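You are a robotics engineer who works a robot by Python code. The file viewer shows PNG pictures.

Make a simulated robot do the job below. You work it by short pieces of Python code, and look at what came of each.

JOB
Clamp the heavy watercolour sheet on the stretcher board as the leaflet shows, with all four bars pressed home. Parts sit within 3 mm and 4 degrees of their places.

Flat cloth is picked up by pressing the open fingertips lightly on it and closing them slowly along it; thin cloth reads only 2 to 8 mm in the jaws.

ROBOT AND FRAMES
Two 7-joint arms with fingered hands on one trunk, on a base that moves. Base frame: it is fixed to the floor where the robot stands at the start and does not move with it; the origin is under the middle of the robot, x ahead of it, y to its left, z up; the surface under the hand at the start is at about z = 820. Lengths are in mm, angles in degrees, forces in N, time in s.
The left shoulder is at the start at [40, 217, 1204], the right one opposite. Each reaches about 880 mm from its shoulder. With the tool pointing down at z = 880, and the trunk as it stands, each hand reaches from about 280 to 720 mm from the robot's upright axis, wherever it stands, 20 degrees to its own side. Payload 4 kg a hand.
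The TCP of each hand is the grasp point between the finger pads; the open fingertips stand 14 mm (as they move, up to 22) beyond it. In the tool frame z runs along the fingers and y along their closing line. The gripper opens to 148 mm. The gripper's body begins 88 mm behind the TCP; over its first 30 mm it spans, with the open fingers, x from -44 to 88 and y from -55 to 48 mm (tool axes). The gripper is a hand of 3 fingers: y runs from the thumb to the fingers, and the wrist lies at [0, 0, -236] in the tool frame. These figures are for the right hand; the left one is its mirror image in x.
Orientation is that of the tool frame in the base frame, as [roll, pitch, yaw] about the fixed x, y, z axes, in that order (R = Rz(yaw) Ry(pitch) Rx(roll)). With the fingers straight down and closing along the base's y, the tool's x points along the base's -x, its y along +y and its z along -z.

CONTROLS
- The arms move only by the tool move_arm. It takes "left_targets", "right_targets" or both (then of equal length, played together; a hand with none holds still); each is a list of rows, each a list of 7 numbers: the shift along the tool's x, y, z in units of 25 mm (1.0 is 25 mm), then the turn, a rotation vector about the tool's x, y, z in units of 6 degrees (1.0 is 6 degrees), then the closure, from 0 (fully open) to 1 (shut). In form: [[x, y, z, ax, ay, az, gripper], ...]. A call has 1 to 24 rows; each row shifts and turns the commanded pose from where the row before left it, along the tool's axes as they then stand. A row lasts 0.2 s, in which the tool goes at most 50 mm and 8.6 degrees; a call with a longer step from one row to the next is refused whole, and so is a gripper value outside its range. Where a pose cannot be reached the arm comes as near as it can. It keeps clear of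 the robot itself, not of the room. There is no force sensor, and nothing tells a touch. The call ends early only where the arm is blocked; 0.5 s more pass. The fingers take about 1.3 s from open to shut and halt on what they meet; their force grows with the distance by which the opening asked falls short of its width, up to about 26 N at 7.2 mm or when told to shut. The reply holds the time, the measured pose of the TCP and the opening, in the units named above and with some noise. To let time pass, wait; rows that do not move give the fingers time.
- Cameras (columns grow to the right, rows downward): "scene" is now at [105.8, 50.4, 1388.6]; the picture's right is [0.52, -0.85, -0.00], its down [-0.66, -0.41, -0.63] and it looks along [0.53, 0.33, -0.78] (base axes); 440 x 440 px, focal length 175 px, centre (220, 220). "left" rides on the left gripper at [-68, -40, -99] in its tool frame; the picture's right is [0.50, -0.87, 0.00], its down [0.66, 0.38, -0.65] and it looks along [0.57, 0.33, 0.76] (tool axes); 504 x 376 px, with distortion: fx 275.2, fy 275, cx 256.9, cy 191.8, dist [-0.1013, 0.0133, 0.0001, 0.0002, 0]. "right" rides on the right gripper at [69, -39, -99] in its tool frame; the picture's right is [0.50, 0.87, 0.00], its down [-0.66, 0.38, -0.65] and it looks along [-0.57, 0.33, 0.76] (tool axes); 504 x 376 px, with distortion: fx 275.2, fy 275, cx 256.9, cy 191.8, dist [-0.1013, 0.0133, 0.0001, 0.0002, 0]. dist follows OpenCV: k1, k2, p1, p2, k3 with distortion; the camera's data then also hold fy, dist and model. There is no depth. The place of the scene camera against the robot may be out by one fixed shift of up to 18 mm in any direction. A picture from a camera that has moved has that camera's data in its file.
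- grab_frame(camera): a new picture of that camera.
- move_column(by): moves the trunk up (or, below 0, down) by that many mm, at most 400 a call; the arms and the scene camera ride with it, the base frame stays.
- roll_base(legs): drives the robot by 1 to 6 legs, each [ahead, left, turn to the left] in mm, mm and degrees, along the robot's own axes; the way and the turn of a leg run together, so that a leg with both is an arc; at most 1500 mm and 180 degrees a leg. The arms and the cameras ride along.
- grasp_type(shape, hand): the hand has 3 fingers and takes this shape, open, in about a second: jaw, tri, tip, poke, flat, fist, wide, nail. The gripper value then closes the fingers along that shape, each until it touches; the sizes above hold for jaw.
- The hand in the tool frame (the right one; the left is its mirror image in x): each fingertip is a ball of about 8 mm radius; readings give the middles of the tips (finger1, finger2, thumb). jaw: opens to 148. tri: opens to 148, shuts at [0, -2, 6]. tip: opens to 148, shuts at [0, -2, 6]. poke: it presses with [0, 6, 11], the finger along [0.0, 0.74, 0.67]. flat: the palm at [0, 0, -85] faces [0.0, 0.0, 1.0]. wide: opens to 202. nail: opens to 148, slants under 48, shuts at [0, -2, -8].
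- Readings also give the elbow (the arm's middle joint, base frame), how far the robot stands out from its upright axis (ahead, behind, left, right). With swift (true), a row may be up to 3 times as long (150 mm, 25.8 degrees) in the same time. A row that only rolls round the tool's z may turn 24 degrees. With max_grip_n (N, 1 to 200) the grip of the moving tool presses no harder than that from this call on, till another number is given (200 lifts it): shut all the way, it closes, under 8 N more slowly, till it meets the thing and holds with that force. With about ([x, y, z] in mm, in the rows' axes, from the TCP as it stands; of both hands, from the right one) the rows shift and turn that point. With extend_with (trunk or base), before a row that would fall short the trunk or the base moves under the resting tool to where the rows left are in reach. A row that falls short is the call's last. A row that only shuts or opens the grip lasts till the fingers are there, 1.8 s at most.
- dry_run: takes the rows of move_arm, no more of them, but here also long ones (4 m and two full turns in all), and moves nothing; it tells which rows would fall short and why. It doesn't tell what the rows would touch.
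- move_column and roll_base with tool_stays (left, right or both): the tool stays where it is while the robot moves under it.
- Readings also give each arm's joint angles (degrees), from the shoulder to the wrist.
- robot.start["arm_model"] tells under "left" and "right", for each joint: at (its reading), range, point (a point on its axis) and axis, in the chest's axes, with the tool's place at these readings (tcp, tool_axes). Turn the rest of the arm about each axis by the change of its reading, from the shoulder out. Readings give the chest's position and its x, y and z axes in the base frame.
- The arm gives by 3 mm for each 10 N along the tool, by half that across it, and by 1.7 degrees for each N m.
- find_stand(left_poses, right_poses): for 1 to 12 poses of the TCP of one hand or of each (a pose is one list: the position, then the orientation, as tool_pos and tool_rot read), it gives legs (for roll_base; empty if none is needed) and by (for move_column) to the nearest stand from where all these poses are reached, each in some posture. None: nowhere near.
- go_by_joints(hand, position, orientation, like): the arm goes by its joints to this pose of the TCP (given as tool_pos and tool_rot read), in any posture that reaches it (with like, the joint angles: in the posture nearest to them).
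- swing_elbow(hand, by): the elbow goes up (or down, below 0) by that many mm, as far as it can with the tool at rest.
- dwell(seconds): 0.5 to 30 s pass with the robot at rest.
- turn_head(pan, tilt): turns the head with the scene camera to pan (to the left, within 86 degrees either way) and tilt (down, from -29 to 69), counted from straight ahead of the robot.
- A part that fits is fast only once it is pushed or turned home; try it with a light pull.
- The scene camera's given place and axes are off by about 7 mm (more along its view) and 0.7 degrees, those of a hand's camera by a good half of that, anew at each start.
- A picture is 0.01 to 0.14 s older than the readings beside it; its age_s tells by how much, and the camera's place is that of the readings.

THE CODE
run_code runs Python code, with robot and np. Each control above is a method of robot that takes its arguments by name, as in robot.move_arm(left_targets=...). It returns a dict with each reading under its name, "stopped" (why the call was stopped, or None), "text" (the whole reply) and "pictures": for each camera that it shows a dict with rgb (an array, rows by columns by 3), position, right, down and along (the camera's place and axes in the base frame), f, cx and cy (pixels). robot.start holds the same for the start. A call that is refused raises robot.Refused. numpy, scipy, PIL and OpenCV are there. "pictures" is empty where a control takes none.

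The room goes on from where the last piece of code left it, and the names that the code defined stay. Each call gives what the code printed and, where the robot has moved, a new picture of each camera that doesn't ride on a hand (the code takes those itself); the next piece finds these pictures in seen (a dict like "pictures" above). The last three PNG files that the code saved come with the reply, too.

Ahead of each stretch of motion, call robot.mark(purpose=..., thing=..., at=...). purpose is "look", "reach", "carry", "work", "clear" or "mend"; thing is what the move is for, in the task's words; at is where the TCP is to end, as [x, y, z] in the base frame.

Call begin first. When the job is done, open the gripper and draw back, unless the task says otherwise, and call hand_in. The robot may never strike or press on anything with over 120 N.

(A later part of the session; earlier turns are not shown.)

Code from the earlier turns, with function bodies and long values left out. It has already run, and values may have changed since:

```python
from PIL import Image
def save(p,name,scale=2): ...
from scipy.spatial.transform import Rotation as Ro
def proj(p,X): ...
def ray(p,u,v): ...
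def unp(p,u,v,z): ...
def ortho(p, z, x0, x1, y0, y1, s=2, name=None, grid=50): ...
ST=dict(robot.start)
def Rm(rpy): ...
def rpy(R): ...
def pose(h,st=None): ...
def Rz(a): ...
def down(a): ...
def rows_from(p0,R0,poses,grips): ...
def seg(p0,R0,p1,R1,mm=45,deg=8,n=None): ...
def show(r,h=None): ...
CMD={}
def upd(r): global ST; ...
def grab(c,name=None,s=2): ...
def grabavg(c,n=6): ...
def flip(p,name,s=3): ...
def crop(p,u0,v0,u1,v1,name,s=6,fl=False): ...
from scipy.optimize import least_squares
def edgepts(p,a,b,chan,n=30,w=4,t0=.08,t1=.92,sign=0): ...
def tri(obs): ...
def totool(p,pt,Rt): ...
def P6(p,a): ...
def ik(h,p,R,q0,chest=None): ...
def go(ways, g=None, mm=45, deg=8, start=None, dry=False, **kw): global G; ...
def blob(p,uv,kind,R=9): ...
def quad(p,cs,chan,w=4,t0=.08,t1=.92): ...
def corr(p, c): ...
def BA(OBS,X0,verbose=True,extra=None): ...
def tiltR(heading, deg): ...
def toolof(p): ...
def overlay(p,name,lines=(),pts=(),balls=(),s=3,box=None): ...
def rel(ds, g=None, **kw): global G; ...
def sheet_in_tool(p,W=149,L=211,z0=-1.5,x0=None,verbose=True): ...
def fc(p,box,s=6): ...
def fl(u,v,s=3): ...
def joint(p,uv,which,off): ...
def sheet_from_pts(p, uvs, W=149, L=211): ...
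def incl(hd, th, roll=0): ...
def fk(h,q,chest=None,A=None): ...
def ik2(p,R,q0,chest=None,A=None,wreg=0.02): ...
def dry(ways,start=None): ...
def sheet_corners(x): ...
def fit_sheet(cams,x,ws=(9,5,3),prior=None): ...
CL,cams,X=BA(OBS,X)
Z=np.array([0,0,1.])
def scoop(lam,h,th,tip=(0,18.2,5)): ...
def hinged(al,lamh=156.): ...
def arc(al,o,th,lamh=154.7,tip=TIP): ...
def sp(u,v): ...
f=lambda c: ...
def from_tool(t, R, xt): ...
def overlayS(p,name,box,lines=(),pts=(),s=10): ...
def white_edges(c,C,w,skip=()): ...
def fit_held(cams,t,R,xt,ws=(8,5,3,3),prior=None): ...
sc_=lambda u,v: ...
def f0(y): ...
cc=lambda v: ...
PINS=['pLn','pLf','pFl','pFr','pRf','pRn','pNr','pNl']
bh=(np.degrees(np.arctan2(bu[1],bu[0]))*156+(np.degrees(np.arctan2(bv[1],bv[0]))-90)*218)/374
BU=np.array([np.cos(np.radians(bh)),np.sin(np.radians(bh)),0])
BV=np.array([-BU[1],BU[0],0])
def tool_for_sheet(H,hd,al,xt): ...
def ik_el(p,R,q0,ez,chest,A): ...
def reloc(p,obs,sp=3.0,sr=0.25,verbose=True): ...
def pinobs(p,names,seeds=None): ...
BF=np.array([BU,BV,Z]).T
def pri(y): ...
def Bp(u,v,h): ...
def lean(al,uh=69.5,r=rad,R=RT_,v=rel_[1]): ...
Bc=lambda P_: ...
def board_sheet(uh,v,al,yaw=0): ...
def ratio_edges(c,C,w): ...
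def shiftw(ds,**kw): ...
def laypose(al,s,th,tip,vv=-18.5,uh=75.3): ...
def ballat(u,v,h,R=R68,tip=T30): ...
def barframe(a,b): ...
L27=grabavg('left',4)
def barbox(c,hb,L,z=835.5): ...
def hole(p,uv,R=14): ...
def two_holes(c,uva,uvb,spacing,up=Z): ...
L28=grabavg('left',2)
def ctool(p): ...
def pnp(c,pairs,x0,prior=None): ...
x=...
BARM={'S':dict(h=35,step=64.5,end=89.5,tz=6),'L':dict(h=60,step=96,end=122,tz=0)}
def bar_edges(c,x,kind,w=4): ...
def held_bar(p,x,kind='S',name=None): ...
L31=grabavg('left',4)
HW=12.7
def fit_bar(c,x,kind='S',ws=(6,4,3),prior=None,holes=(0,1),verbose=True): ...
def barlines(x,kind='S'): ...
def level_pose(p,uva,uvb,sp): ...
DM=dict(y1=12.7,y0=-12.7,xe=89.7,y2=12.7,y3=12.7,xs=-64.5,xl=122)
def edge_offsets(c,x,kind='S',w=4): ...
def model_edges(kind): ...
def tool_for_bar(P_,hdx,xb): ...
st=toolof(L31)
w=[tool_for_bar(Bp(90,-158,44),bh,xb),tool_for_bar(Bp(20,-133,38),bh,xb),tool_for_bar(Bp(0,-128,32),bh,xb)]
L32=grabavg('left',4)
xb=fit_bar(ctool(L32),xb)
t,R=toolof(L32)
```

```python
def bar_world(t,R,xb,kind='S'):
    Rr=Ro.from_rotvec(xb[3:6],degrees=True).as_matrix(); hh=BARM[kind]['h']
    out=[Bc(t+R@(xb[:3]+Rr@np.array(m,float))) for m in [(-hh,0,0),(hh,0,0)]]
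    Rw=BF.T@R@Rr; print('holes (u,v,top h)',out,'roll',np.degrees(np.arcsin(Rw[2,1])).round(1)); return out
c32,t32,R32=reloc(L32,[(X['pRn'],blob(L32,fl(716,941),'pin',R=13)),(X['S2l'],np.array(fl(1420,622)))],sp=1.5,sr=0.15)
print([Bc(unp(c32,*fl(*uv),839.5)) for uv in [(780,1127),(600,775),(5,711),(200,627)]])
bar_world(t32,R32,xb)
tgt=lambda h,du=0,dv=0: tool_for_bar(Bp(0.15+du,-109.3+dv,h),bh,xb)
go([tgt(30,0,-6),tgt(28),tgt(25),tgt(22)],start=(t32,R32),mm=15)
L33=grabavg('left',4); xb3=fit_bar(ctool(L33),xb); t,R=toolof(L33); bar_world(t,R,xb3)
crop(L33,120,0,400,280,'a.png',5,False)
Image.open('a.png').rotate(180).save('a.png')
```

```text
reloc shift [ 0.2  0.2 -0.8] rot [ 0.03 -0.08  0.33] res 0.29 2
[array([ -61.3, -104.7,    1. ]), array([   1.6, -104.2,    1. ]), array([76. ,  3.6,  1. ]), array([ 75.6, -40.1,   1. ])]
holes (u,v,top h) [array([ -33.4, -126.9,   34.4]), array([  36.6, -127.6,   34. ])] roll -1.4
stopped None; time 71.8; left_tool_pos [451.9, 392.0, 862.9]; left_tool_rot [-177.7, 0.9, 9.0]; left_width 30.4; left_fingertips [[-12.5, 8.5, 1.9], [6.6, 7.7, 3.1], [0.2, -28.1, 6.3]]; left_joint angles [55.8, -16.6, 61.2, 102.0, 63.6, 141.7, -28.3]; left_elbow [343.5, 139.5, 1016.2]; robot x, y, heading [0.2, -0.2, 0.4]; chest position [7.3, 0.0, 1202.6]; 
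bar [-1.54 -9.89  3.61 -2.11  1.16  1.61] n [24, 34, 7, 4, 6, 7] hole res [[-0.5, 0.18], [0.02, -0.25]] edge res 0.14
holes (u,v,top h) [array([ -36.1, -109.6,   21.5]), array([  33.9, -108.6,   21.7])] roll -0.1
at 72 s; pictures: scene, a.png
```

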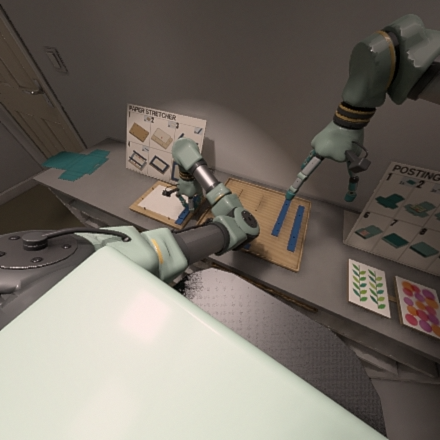

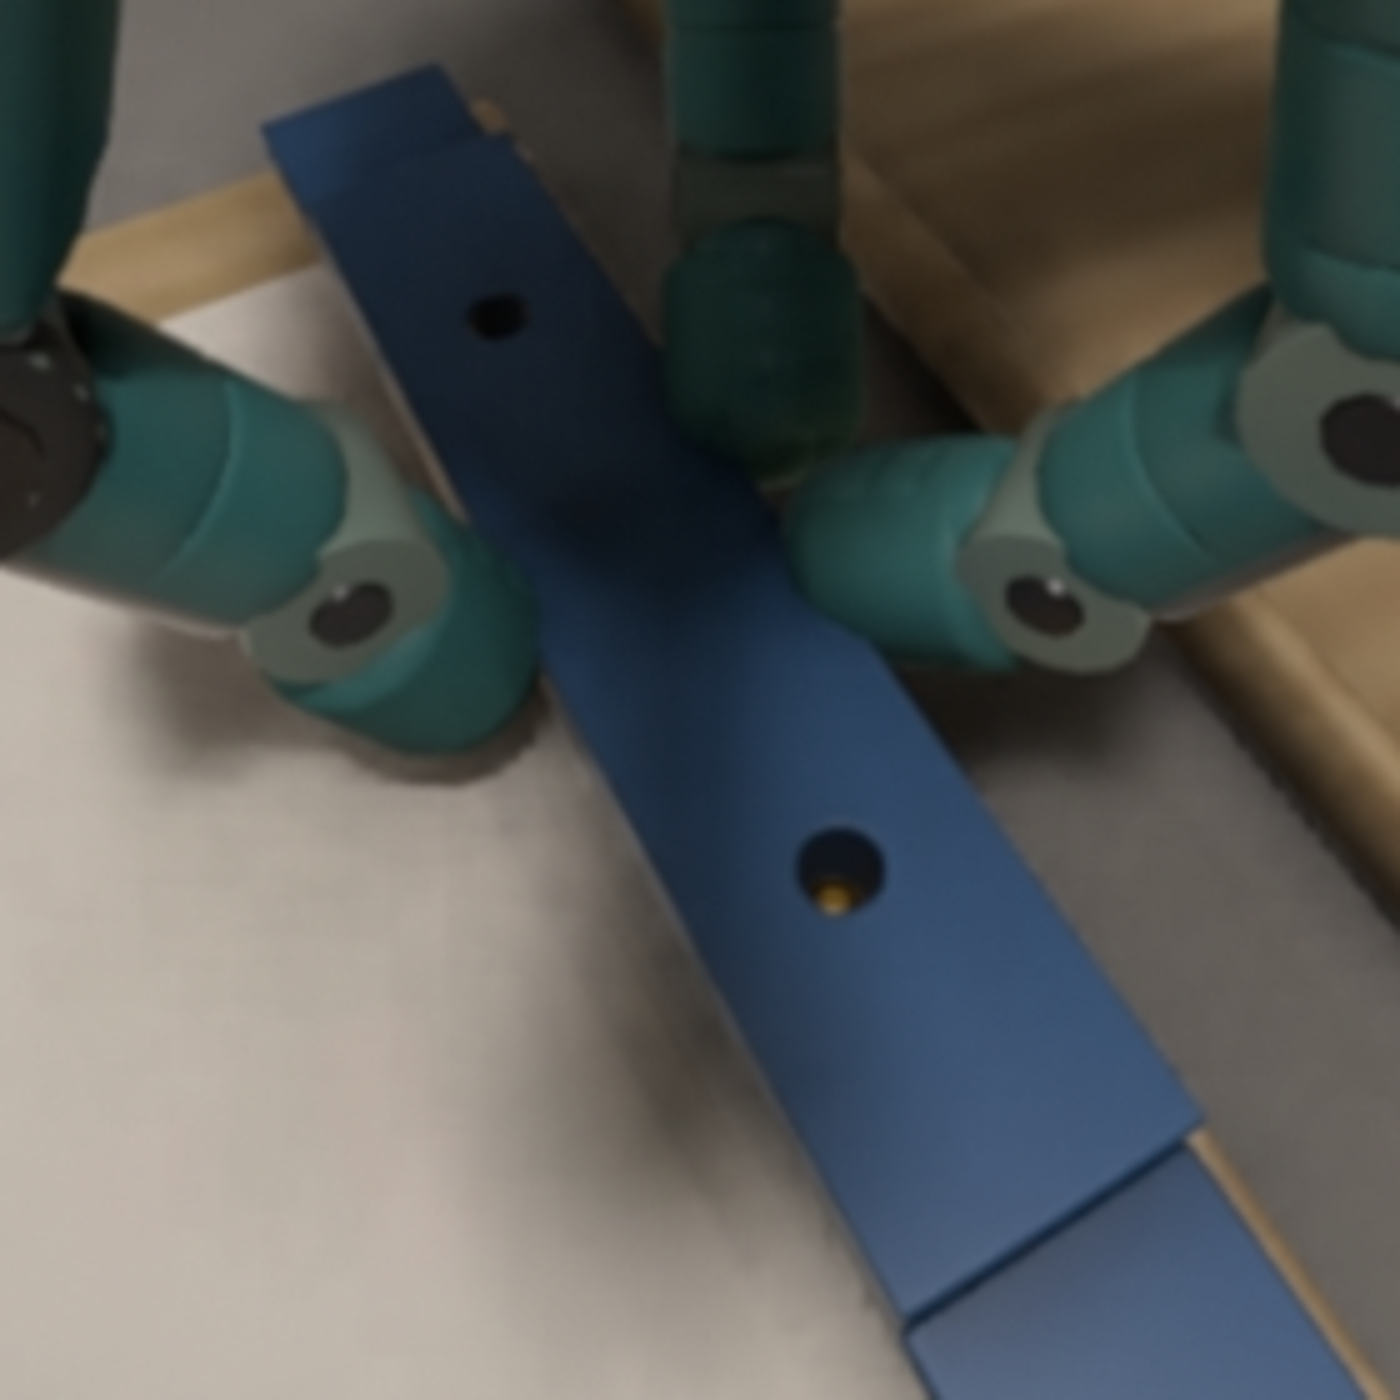

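```python
robot.mark(purpose='work',thing='short bar',at=Bp(0,-117,16).tolist())
shiftw([-3*Z+0.3*BU,-3*Z])
L34=grabavg('left',4); xb4=fit_bar(ctool(L34),xb3); t,R=toolof(L34); bar_world(t,R,xb4)
def zoom(p,name,box=(120,0,400,280),s=5):
    a=p['rgb'][box[1]:box[3],box[0]:box[2]][::-1,::-1]; a=(255*(a/255.)**0.75).astype(np.uint8)
    Image.fromarray(a).resize((a.shape[1]*s,a.shape[0]*s),Image.BICUBIC).save(name)
zoom(L34,'a.png')
```

```text
stopped None; time 72.9; left_tool_pos [452.4, 390.7, 856.0]; left_tool_rot [-177.7, 0.9, 8.9]; left_width 30.6; left_fingertips [[-12.5, 8.5, 1.9], [6.6, 7.7, 3.1], [0.2, -28.1, 6.3]]; left_joint angles [54.7, -16.3, 60.5, 101.5, 65.0, 141.7, -27.3]; left_elbow [341.1, 142.0, 1008.7]; robot x, y, heading [0.2, -0.2, 0.4]; chest position [7.2, -0.1, 1202.6]; 
cmd [452.6 390.4 857.4] [-177.8    0.9    8.3]
bar [-1.54 -9.78  3.84 -2.32  1.32  1.79] n [25, 34, 7, 4, 6, 7] hole res [[-0.54, -0.1], [0.09, 0.22]] edge res 0.08
holes (u,v,top h) [array([ -34.5, -109.8,   14.9]), array([  35.5, -109.1,   15.3])] roll 0.1
at 73 s; pictures: scene, a.png
```

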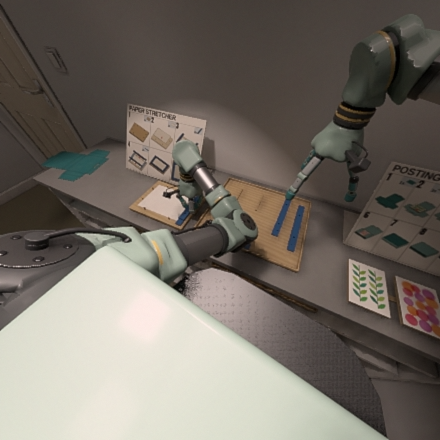

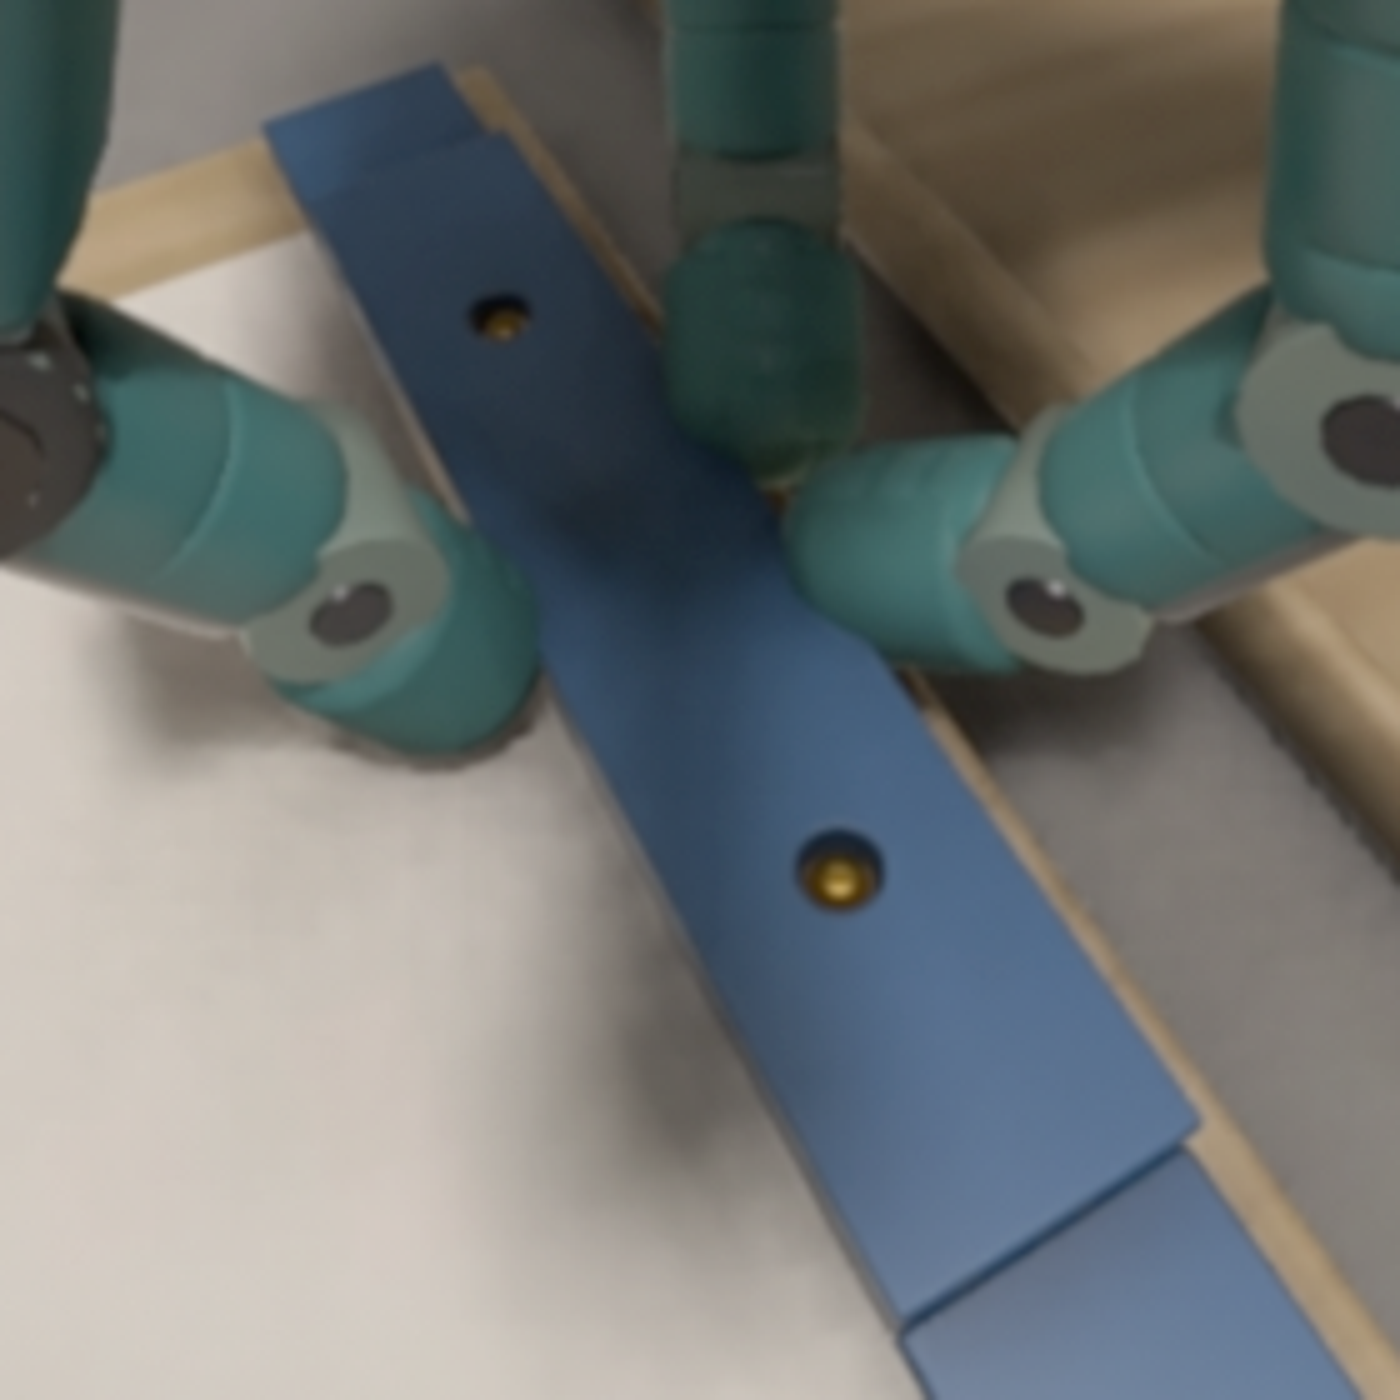

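```python
shiftw([-2*Z,-2*Z])
L35=grabavg('left',4); xb5=fit_bar(ctool(L35),xb4); t,R=toolof(L35); bar_world(t,R,xb5)
zoom(L35,'a.png')
```

```text
stopped None; time 73.6; left_tool_pos [451.9, 390.5, 856.3]; left_tool_rot [-177.6, 0.9, 8.8]; left_width 30.9; left_fingertips [[-12.5, 8.5, 1.9], [6.6, 7.7, 3.1], [0.2, -28.1, 6.3]]; left_joint angles [54.1, -16.3, 60.1, 101.4, 65.6, 141.6, -26.8]; left_elbow [336.5, 143.6, 1008.1]; robot x, y, heading [0.2, -0.2, 0.4]; chest position [5.1, 0.4, 1203.2]; 
cmd [452.6 390.4 853.4] [-177.8    0.9    8.3]
bar [-1.45 -9.99  3.   -1.58  0.82  1.89] n [21, 34, 7, 4, 6, 7] hole res [[-0.56, -0.07], [0.0, 0.08]] edge res 0.11
holes (u,v,top h) [array([ -36.4, -111.4,   14.6]), array([  33.6, -110.9,   14.5])] roll -0.9
at 74 s; pictures: scene, a.png
```

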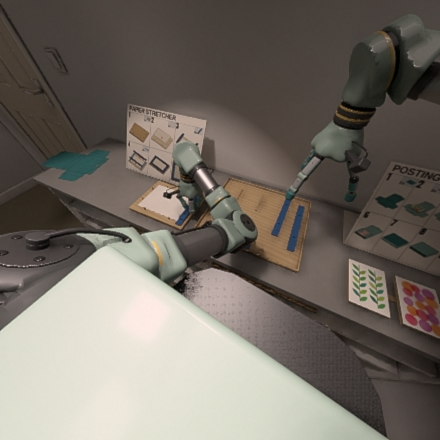

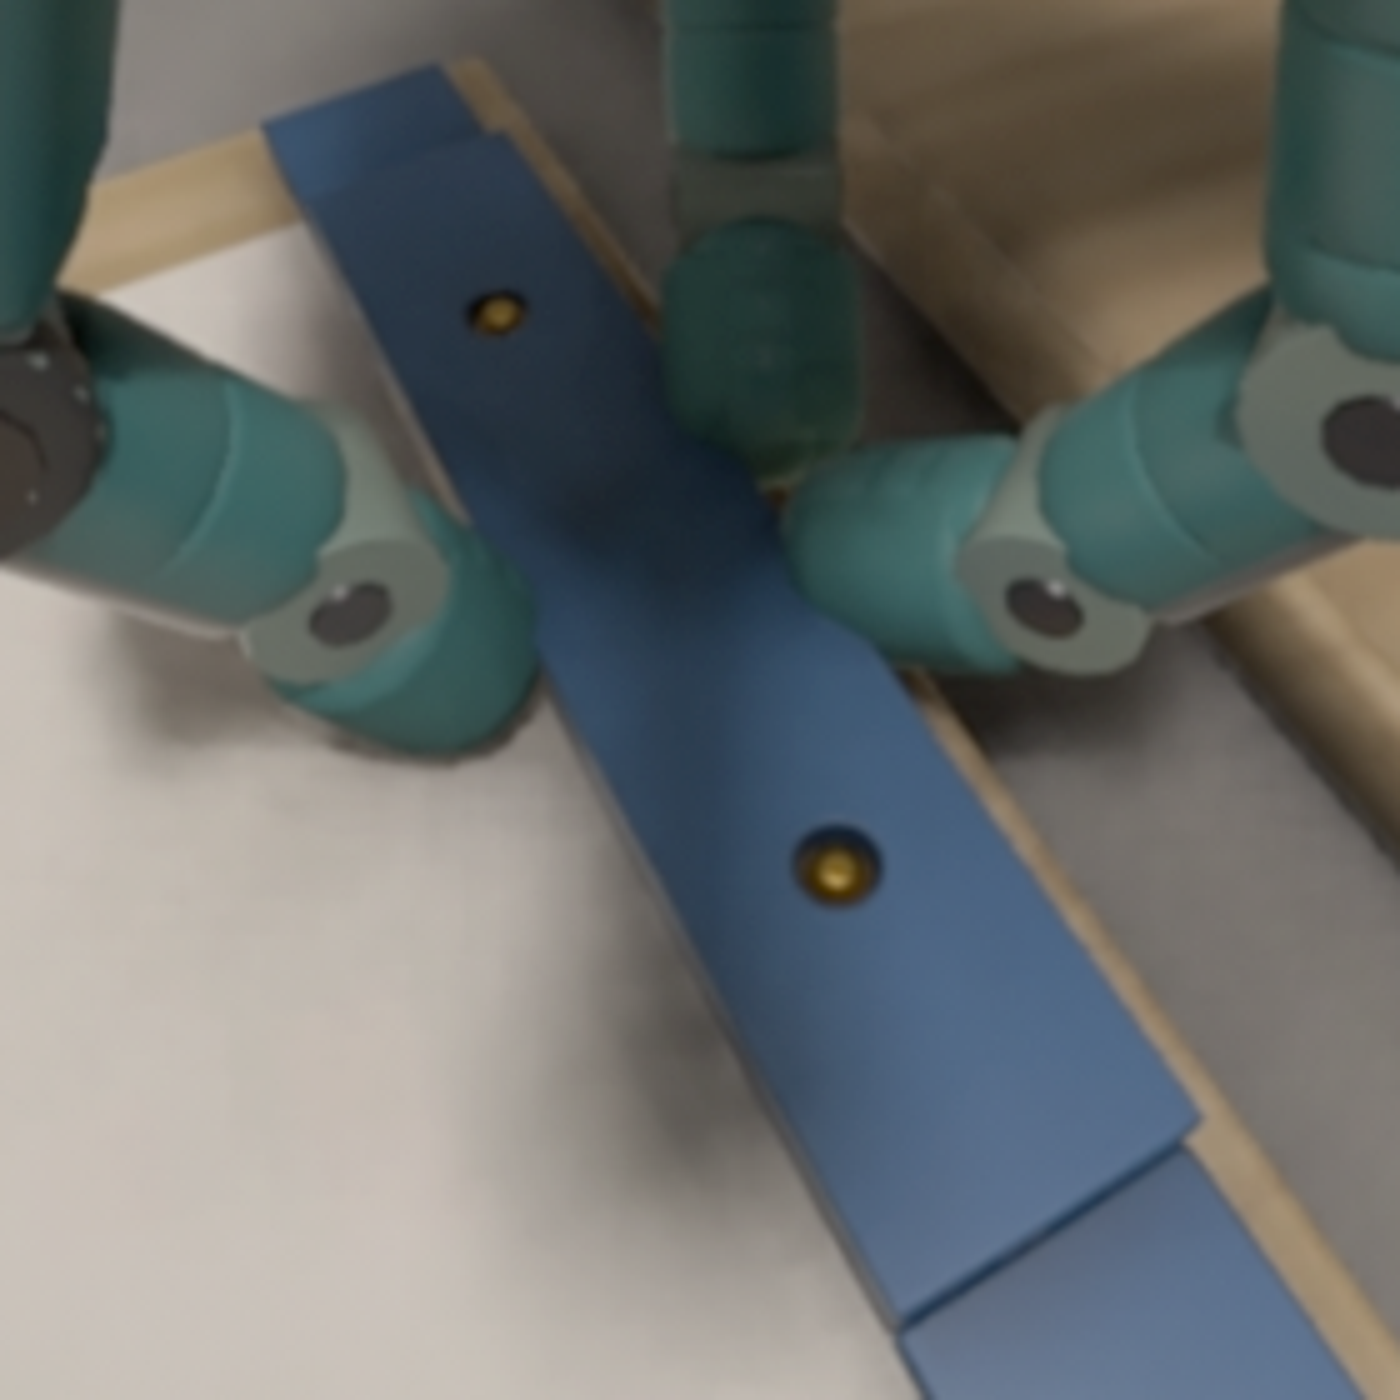

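```python
def zp(u,v,box=(120,0,400,280),s=5): return np.array([box[2]-u/s-.5,box[3]-v/s-.5])
def depth_at(p,x,uv,axis,val):
    c=ctool(p); Rr=Ro.from_rotvec(x[3:6],degrees=True).as_matrix(); o=Rr.T@(c['position']-x[:3]); d=Rr.T@ray(c,*uv)
    return (o+d*(val-o[axis])/d[axis]).round(2)
for p,x_,a,b in ((L33,xb3,(180,322),(305,270)),(L34,xb4,(140,293),(290,240)),(L35,xb5,(130,290),(285,232))):
    e=edgepts(p,zp(*a),zp(*b),p['rgb'][...,2].astype(float),n=8,w=3)
    print(np.mean([depth_at(p,x_,q,0,75.0) for q in e],0))
```

```text
[ 75.    -22.855  19.16 ]
[ 75.     -25.0475  13.2275]
[ 75.      -25.43375  12.0575 ]
at 74 s; pictures: none, as the robot has not moved
```

```python
tt,Rt_=tool_for_bar(Bp(0.15,-109.3,14.2),bh,xb4); pc,Rc=CMD['left']
OFF=tt-(pc+4*Z); print(OFF, Ro.from_matrix(Rt_@Rc.T).as_rotvec(degrees=True))
st=(pc+OFF,Rc)
def gr(r): return 1-2*(r-8)/202
Rp=down(bh-180)
def over(P_,R,r,h): return (np.array(P_)+Z*(h+8)-R@np.array([0,r/2,6.0]),R)
Ptop=Bp(0.15,-109.3,13)
robot.mark(purpose='work',thing='short bar',at=over(Ptop,Rp,53,0)[0].tolist())
go([(st[0]+3*Z,Rc,gr(35)),(st[0]+12*Z+3*BV,Rc,gr(42)),(st[0]+22*Z+15*BV,Rp,gr(50)),(*over(Ptop,Rp,53,5),gr(53)),(*over(Ptop,Rp,53,1),gr(53))],start=st,mm=25)
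L36=grabavg('left',4); x6=fit_bar(ctool(L36),[0,26.5,15,0,0,0],ws=(10,5,3))
overlay(ctool(L36),'a.png',lines=barlines(x6),balls=[(np.array(f),8) for f in ST['left_fingertips']])
```

```text
[-0.29084055  0.14098873 -1.277347  ] [0.07632839 0.39955661 0.15527507]
stopped None; time 75.3; left_tool_pos [443.6, 425.4, 868.5]; left_tool_rot [180.0, 0.0, 7.2]; left_width 88.0; left_fingertips [[-45.1, 26.5, 5.9], [44.9, 26.0, 5.3], [0.9, -52.2, 5.9]]; left_joint angles [58.8, -11.8, 66.1, 100.5, 64.0, 141.4, -35.1]; left_elbow [356.1, 172.1, 1026.0]; robot x, y, heading [0.1, -0.2, 0.4]; chest position [5.4, 0.7, 1203.1]; 
bar [ 1.16 24.88 15.14 -0.47  0.29 -0.14] n [23, 1, 7, 6, 0, 7] hole res [[2.5, 5.08], [-0.44, -1.94]] edge res 0.11
at 75 s; pictures: scene, a.png
```

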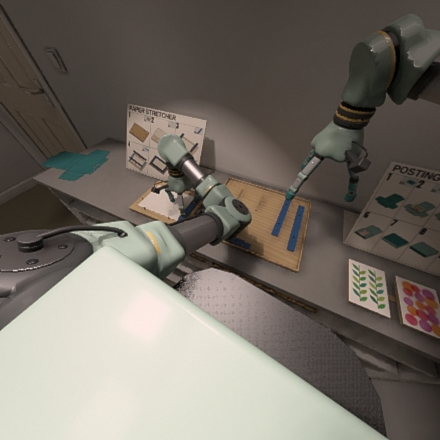

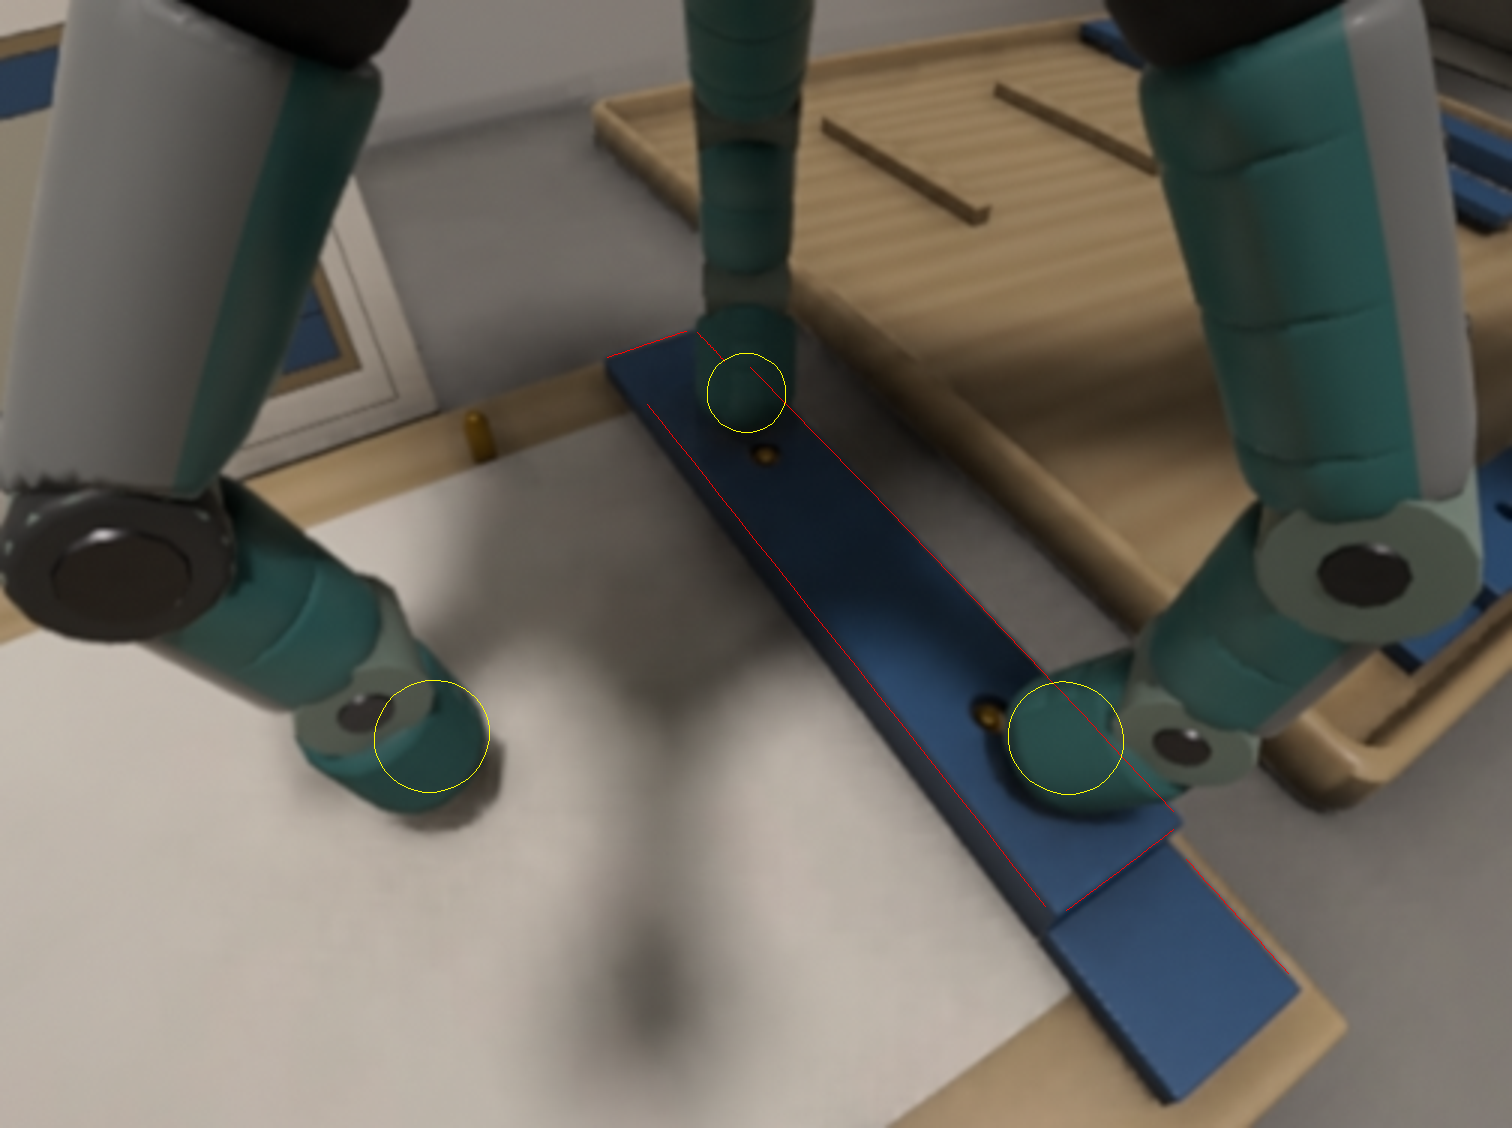

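```python
rel([(0,-1,2),(0,0,3),(0,0,3)],max_grip_n=200)
L37=grabavg('left',4); print(toolof(L37)[0])
def side_by(ps,name,box,s=4):
    ims=[]
    for p in ps:
        a=p['rgb'][::-1,::-1][box[1]:box[3],box[0]:box[2]]; a=(255*(a/255.)**0.7).astype(np.uint8); ims.append(np.array(Image.fromarray(a).resize((a.shape[1]*s,a.shape[0]*s),Image.BICUBIC)))
    Image.fromarray(np.hstack(ims)).save(name)
side_by([L36,L37],'a.png',(190,90,460,376),3)
```

```text
stopped None; time 76.5; left_tool_pos [445.8, 426.5, 868.1]; left_tool_rot [179.6, -0.2, 7.0]; left_width 89.5; left_fingertips [[-45.3, 26.4, 5.4], [45.5, 27.3, 5.6], [0.9, -52.2, 5.9]]; left_joint angles [58.8, -11.3, 66.3, 99.6, 64.4, 141.7, -35.1]; left_elbow [354.3, 174.9, 1026.6]; robot x, y, heading [0.1, -0.2, 0.4]; chest position [4.5, -0.8, 1203.1]; 
cmd [446.1 427.5 858.5] [180.    0.    6.6]
[444.87752395 426.5333391  866.61268509]
at 77 s; pictures: scene, a.png
```

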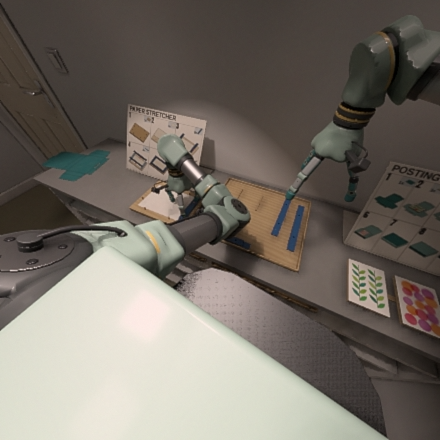

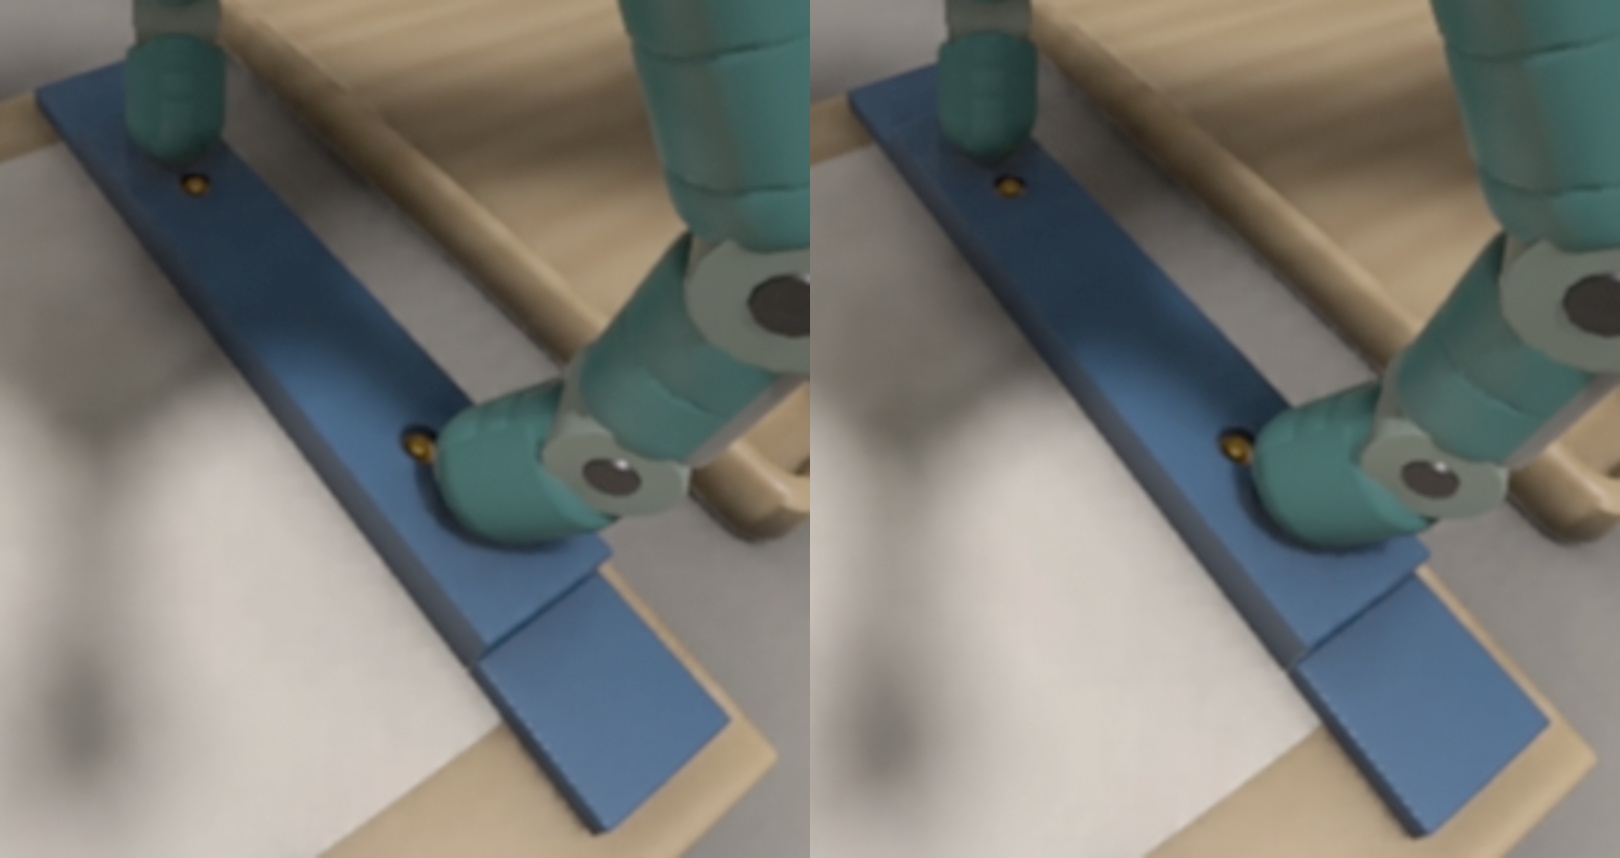

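```python
rel([(0,0,3.5),(0,0,3.5),(0,0,0)])
L38=grabavg('left',4); print(toolof(L38)[0])
side_by([L36,L38],'a.png',(190,90,460,376),3)
def gap_check(p):
    c=ctool(p); x_=fit_bar(c,x6,holes=(),ws=(5,3,3)); Rr=Ro.from_rotvec(x_[3:6],degrees=True).as_matrix(); T=lambda m:x_[:3]+Rr@np.array(m,float)
    out=[]
    for a,b,ax,val in (((-73.3,-45,12),(-73.3,-20,12),0,-73.3),((75,-40,12),(75,-20,12),0,75),((-100,-30,13),(-100,15,13),0,-100)):
        try:
            e=edgepts(p,proj(c,T(a)),proj(c,T(b)),p['rgb'][...,2].astype(float)/(p['rgb'][...,0]+1.),n=10,w=4)
            out.append(np.median([depth_at(p,x_,q,2,a[2]) for q in e],0))
        except Exception as ex: out.append(None)
    print(out)
for p in (L36,L37,L38): gap_check(p)
```

```text
stopped None; time 77.8; left_tool_pos [446.7, 428.5, 867.1]; left_tool_rot [179.1, -0.1, 6.9]; left_width 89.8; left_fingertips [[-46.9, 26.3, 6.1], [44.7, 27.0, 5.1], [0.9, -52.2, 5.9]]; left_joint angles [59.1, -10.7, 66.5, 98.4, 64.4, 141.9, -35.0]; left_elbow [356.4, 179.7, 1027.4]; robot x, y, heading [0.1, -0.2, 0.4]; chest position [2.7, -2.3, 1204.1]; 
cmd [446.1 427.5 851.5] [180.    0.    6.6]
[444.98585324 426.86333559 867.27800164]
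bar [-0.71 14.53  1.49 -5.93 -7.12  4.34] n [22, 2, 6, 5, 0, 6] hole res [] edge res 0.19
[array([-72.215, -32.81 ,  12.   ]), array([ 76.315, -30.01 ,  12.   ]), array([-99.975,  -8.825,  13.   ])]
bar [ 0.04 23.88 12.88 -1.03 -1.17  0.72] n [23, 1, 7, 6, 0, 7] hole res [] edge res 0.1
[array([-72.47 , -32.935,  12.   ]), array([ 75.675, -30.04 ,  12.   ]), array([-99.905,  -9.07 ,  13.   ])]
bar [-2.23 16.4   3.52 -4.55 -6.34  3.72] n [22, 2, 6, 5, 0, 6] hole res [] edge res 0.11
[array([-72.15 , -32.805,  12.   ]), array([ 76.23, -30.  ,  12.  ]), array([-99.465,  -8.915,  13.   ])]
at 78 s; pictures: scene, a.png
```

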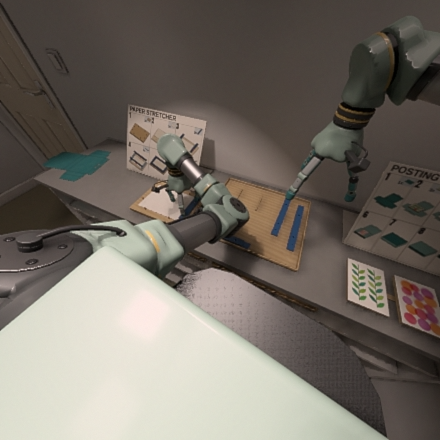

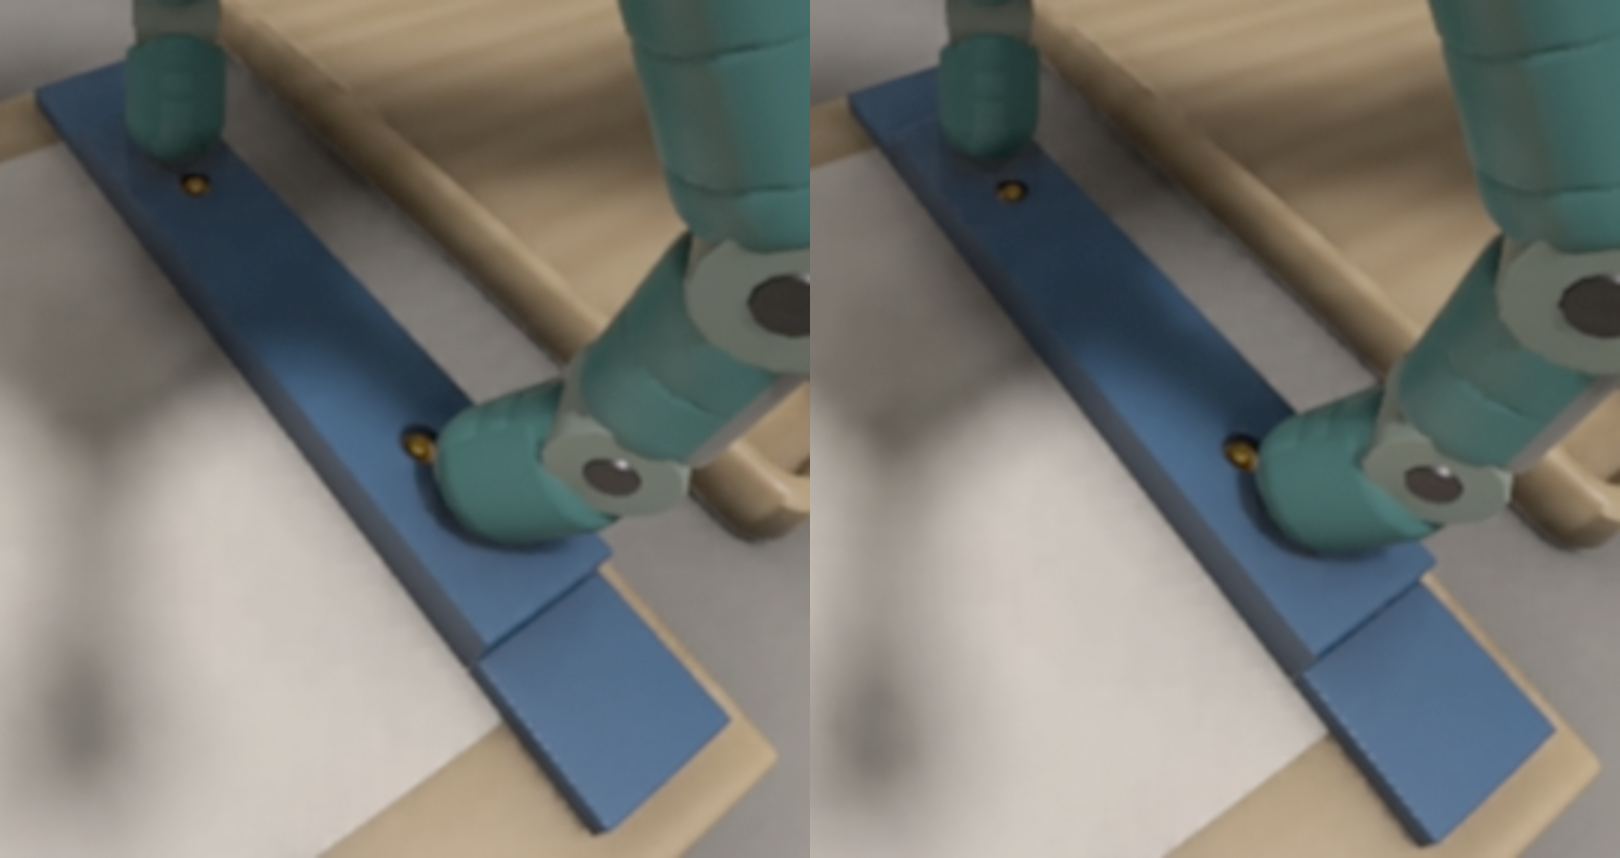

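```python
pc,Rc=CMD['left']
pgr=Ptop+Z*3.2+Rp@[0,8.5,0]
robot.mark(purpose='work',thing='short bar',at=pgr.tolist())
go([(pc+9*Z,Rp,gr(53)),(pc+20*Z,Rp,gr(51)),(pgr+Z*19+Rp@[0,-8,0],Rp,gr(42)),(pgr+Z*12,Rp,gr(37)),(pgr+Z*4,Rp,gr(36)),(pgr,Rp,gr(34))],start=(pc,Rc),mm=20)
rel([(0,0,0,1.0)],max_grip_n=6)
L39=grabavg('left',4); x9_=fit_bar(ctool(L39),[0,-8,3.5,0,0,0],holes=())
rel([(0,0,-2),(0,0,-1.5)])
L40=grabavg('left',4); x10_=fit_bar(ctool(L40),x9_,holes=())
side_by([L39,L40],'a.png',(130,90,330,376),4)
```

```text
stopped None; time 79.9; left_tool_pos [450.3, 391.1, 855.7]; left_tool_rot [-179.8, 0.1, 7.3]; left_width 49.3; left_fingertips [[-28.3, 15.8, 6.4], [28.9, 17.4, 6.7], [1.0, -32.1, 6.0]]; left_joint angles [55.9, -16.2, 63.3, 102.1, 65.7, 141.4, -30.7]; left_elbow [341.8, 145.8, 1015.1]; robot x, y, heading [0.1, -0.2, 0.4]; chest position [5.6, 1.6, 1202.7]; 
stopped None; time 81.8; left_tool_pos [453.1, 390.0, 857.2]; left_tool_rot [180.0, -0.2, 7.2]; left_width 29.9; left_fingertips [[-16.0, 9.5, 4.4], [12.3, 7.7, 7.8], [1.0, -32.1, 6.0]]; left_joint angles [56.1, -16.2, 63.4, 102.1, 65.8, 141.5, -30.9]; left_elbow [344.7, 144.4, 1012.4]; robot x, y, heading [0.2, -0.2, 0.4]; chest position [5.9, 1.3, 1202.7]; 
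cmd [450.3 391.7 854.7] [180.    0.    6.6]
bar [ -1.97 -10.67   4.99   1.05   0.6   -0.21] n [26, 24, 7, 4, 6, 7] hole res [] edge res 0.11
stopped None; time 82.7; left_tool_pos [450.2, 391.6, 857.0]; left_tool_rot [-180.0, 0.0, 7.2]; left_width 27.3; left_fingertips [[-11.5, 9.0, 4.1], [7.0, 6.9, 6.4], [-0.4, -30.3, 6.3]]; left_joint angles [56.2, -16.3, 63.6, 102.2, 65.3, 141.5, -31.1]; left_elbow [343.7, 141.2, 1018.2]; robot x, y, heading [0.1, -0.2, 0.4]; chest position [6.2, -0.1, 1202.8]; 
cmd [450.3 391.7 858.2] [180.    0.    6.6]
bar [ -2.8  -10.4    4.99   1.     1.05   0.46] n [23, 22, 7, 3, 6, 7] hole res [] edge res 0.11
at 83 s; pictures: scene, a.png
```

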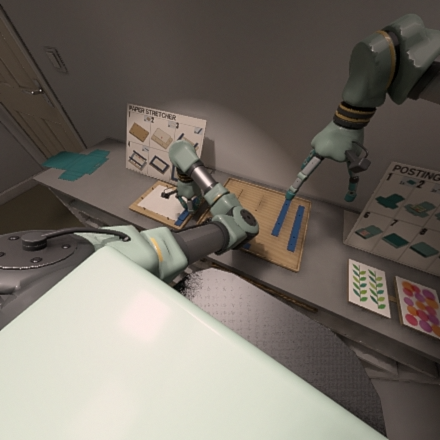

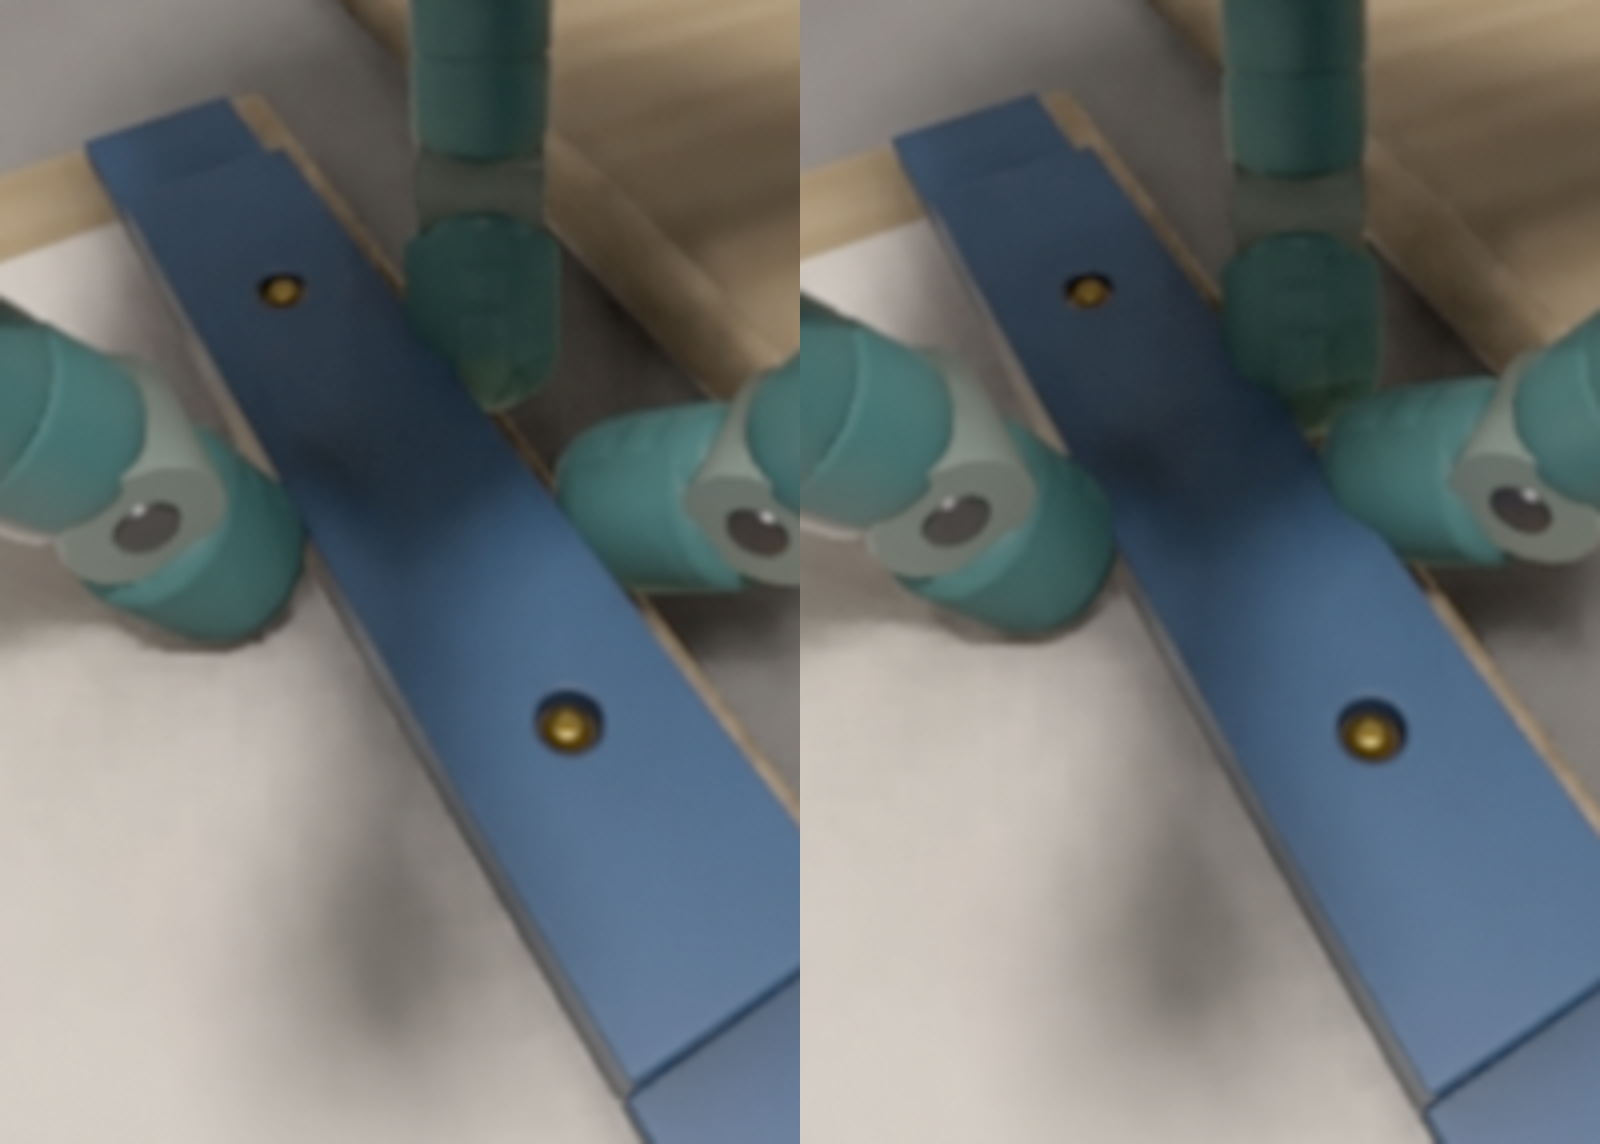

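```python
rel([(0,0,-2)])
L41=grabavg('left',4); x11_=fit_bar(ctool(L41),x9_,holes=()); print([toolof(p)[0].round(1) for p in (L39,L40,L41)])
side_by([L39,L41],'a.png',(130,10,400,376),3)
```

```text
stopped None; time 83.5; left_tool_pos [450.4, 390.9, 858.7]; left_tool_rot [179.9, 0.2, 7.2]; left_width 27.7; left_fingertips [[-11.5, 9.0, 4.1], [5.9, 7.0, 6.3], [-0.4, -30.3, 6.3]]; left_joint angles [56.6, -16.3, 63.8, 102.4, 64.9, 141.5, -31.4]; left_elbow [342.8, 142.4, 1015.6]; robot x, y, heading [0.1, -0.2, 0.4]; chest position [6.2, -0.2, 1202.8]; 
cmd [450.3 391.7 860.2] [180.    0.    6.6]
bar [ -3.13 -10.95   4.27   0.84   0.58   0.9 ] n [24, 27, 7, 3, 6, 7] hole res [] edge res 0.1
[array([452.4, 389.2, 856.4]), array([449.5, 389.5, 855.8]), array([449.7, 389.2, 858. ])]
at 84 s; pictures: scene, a.png
```

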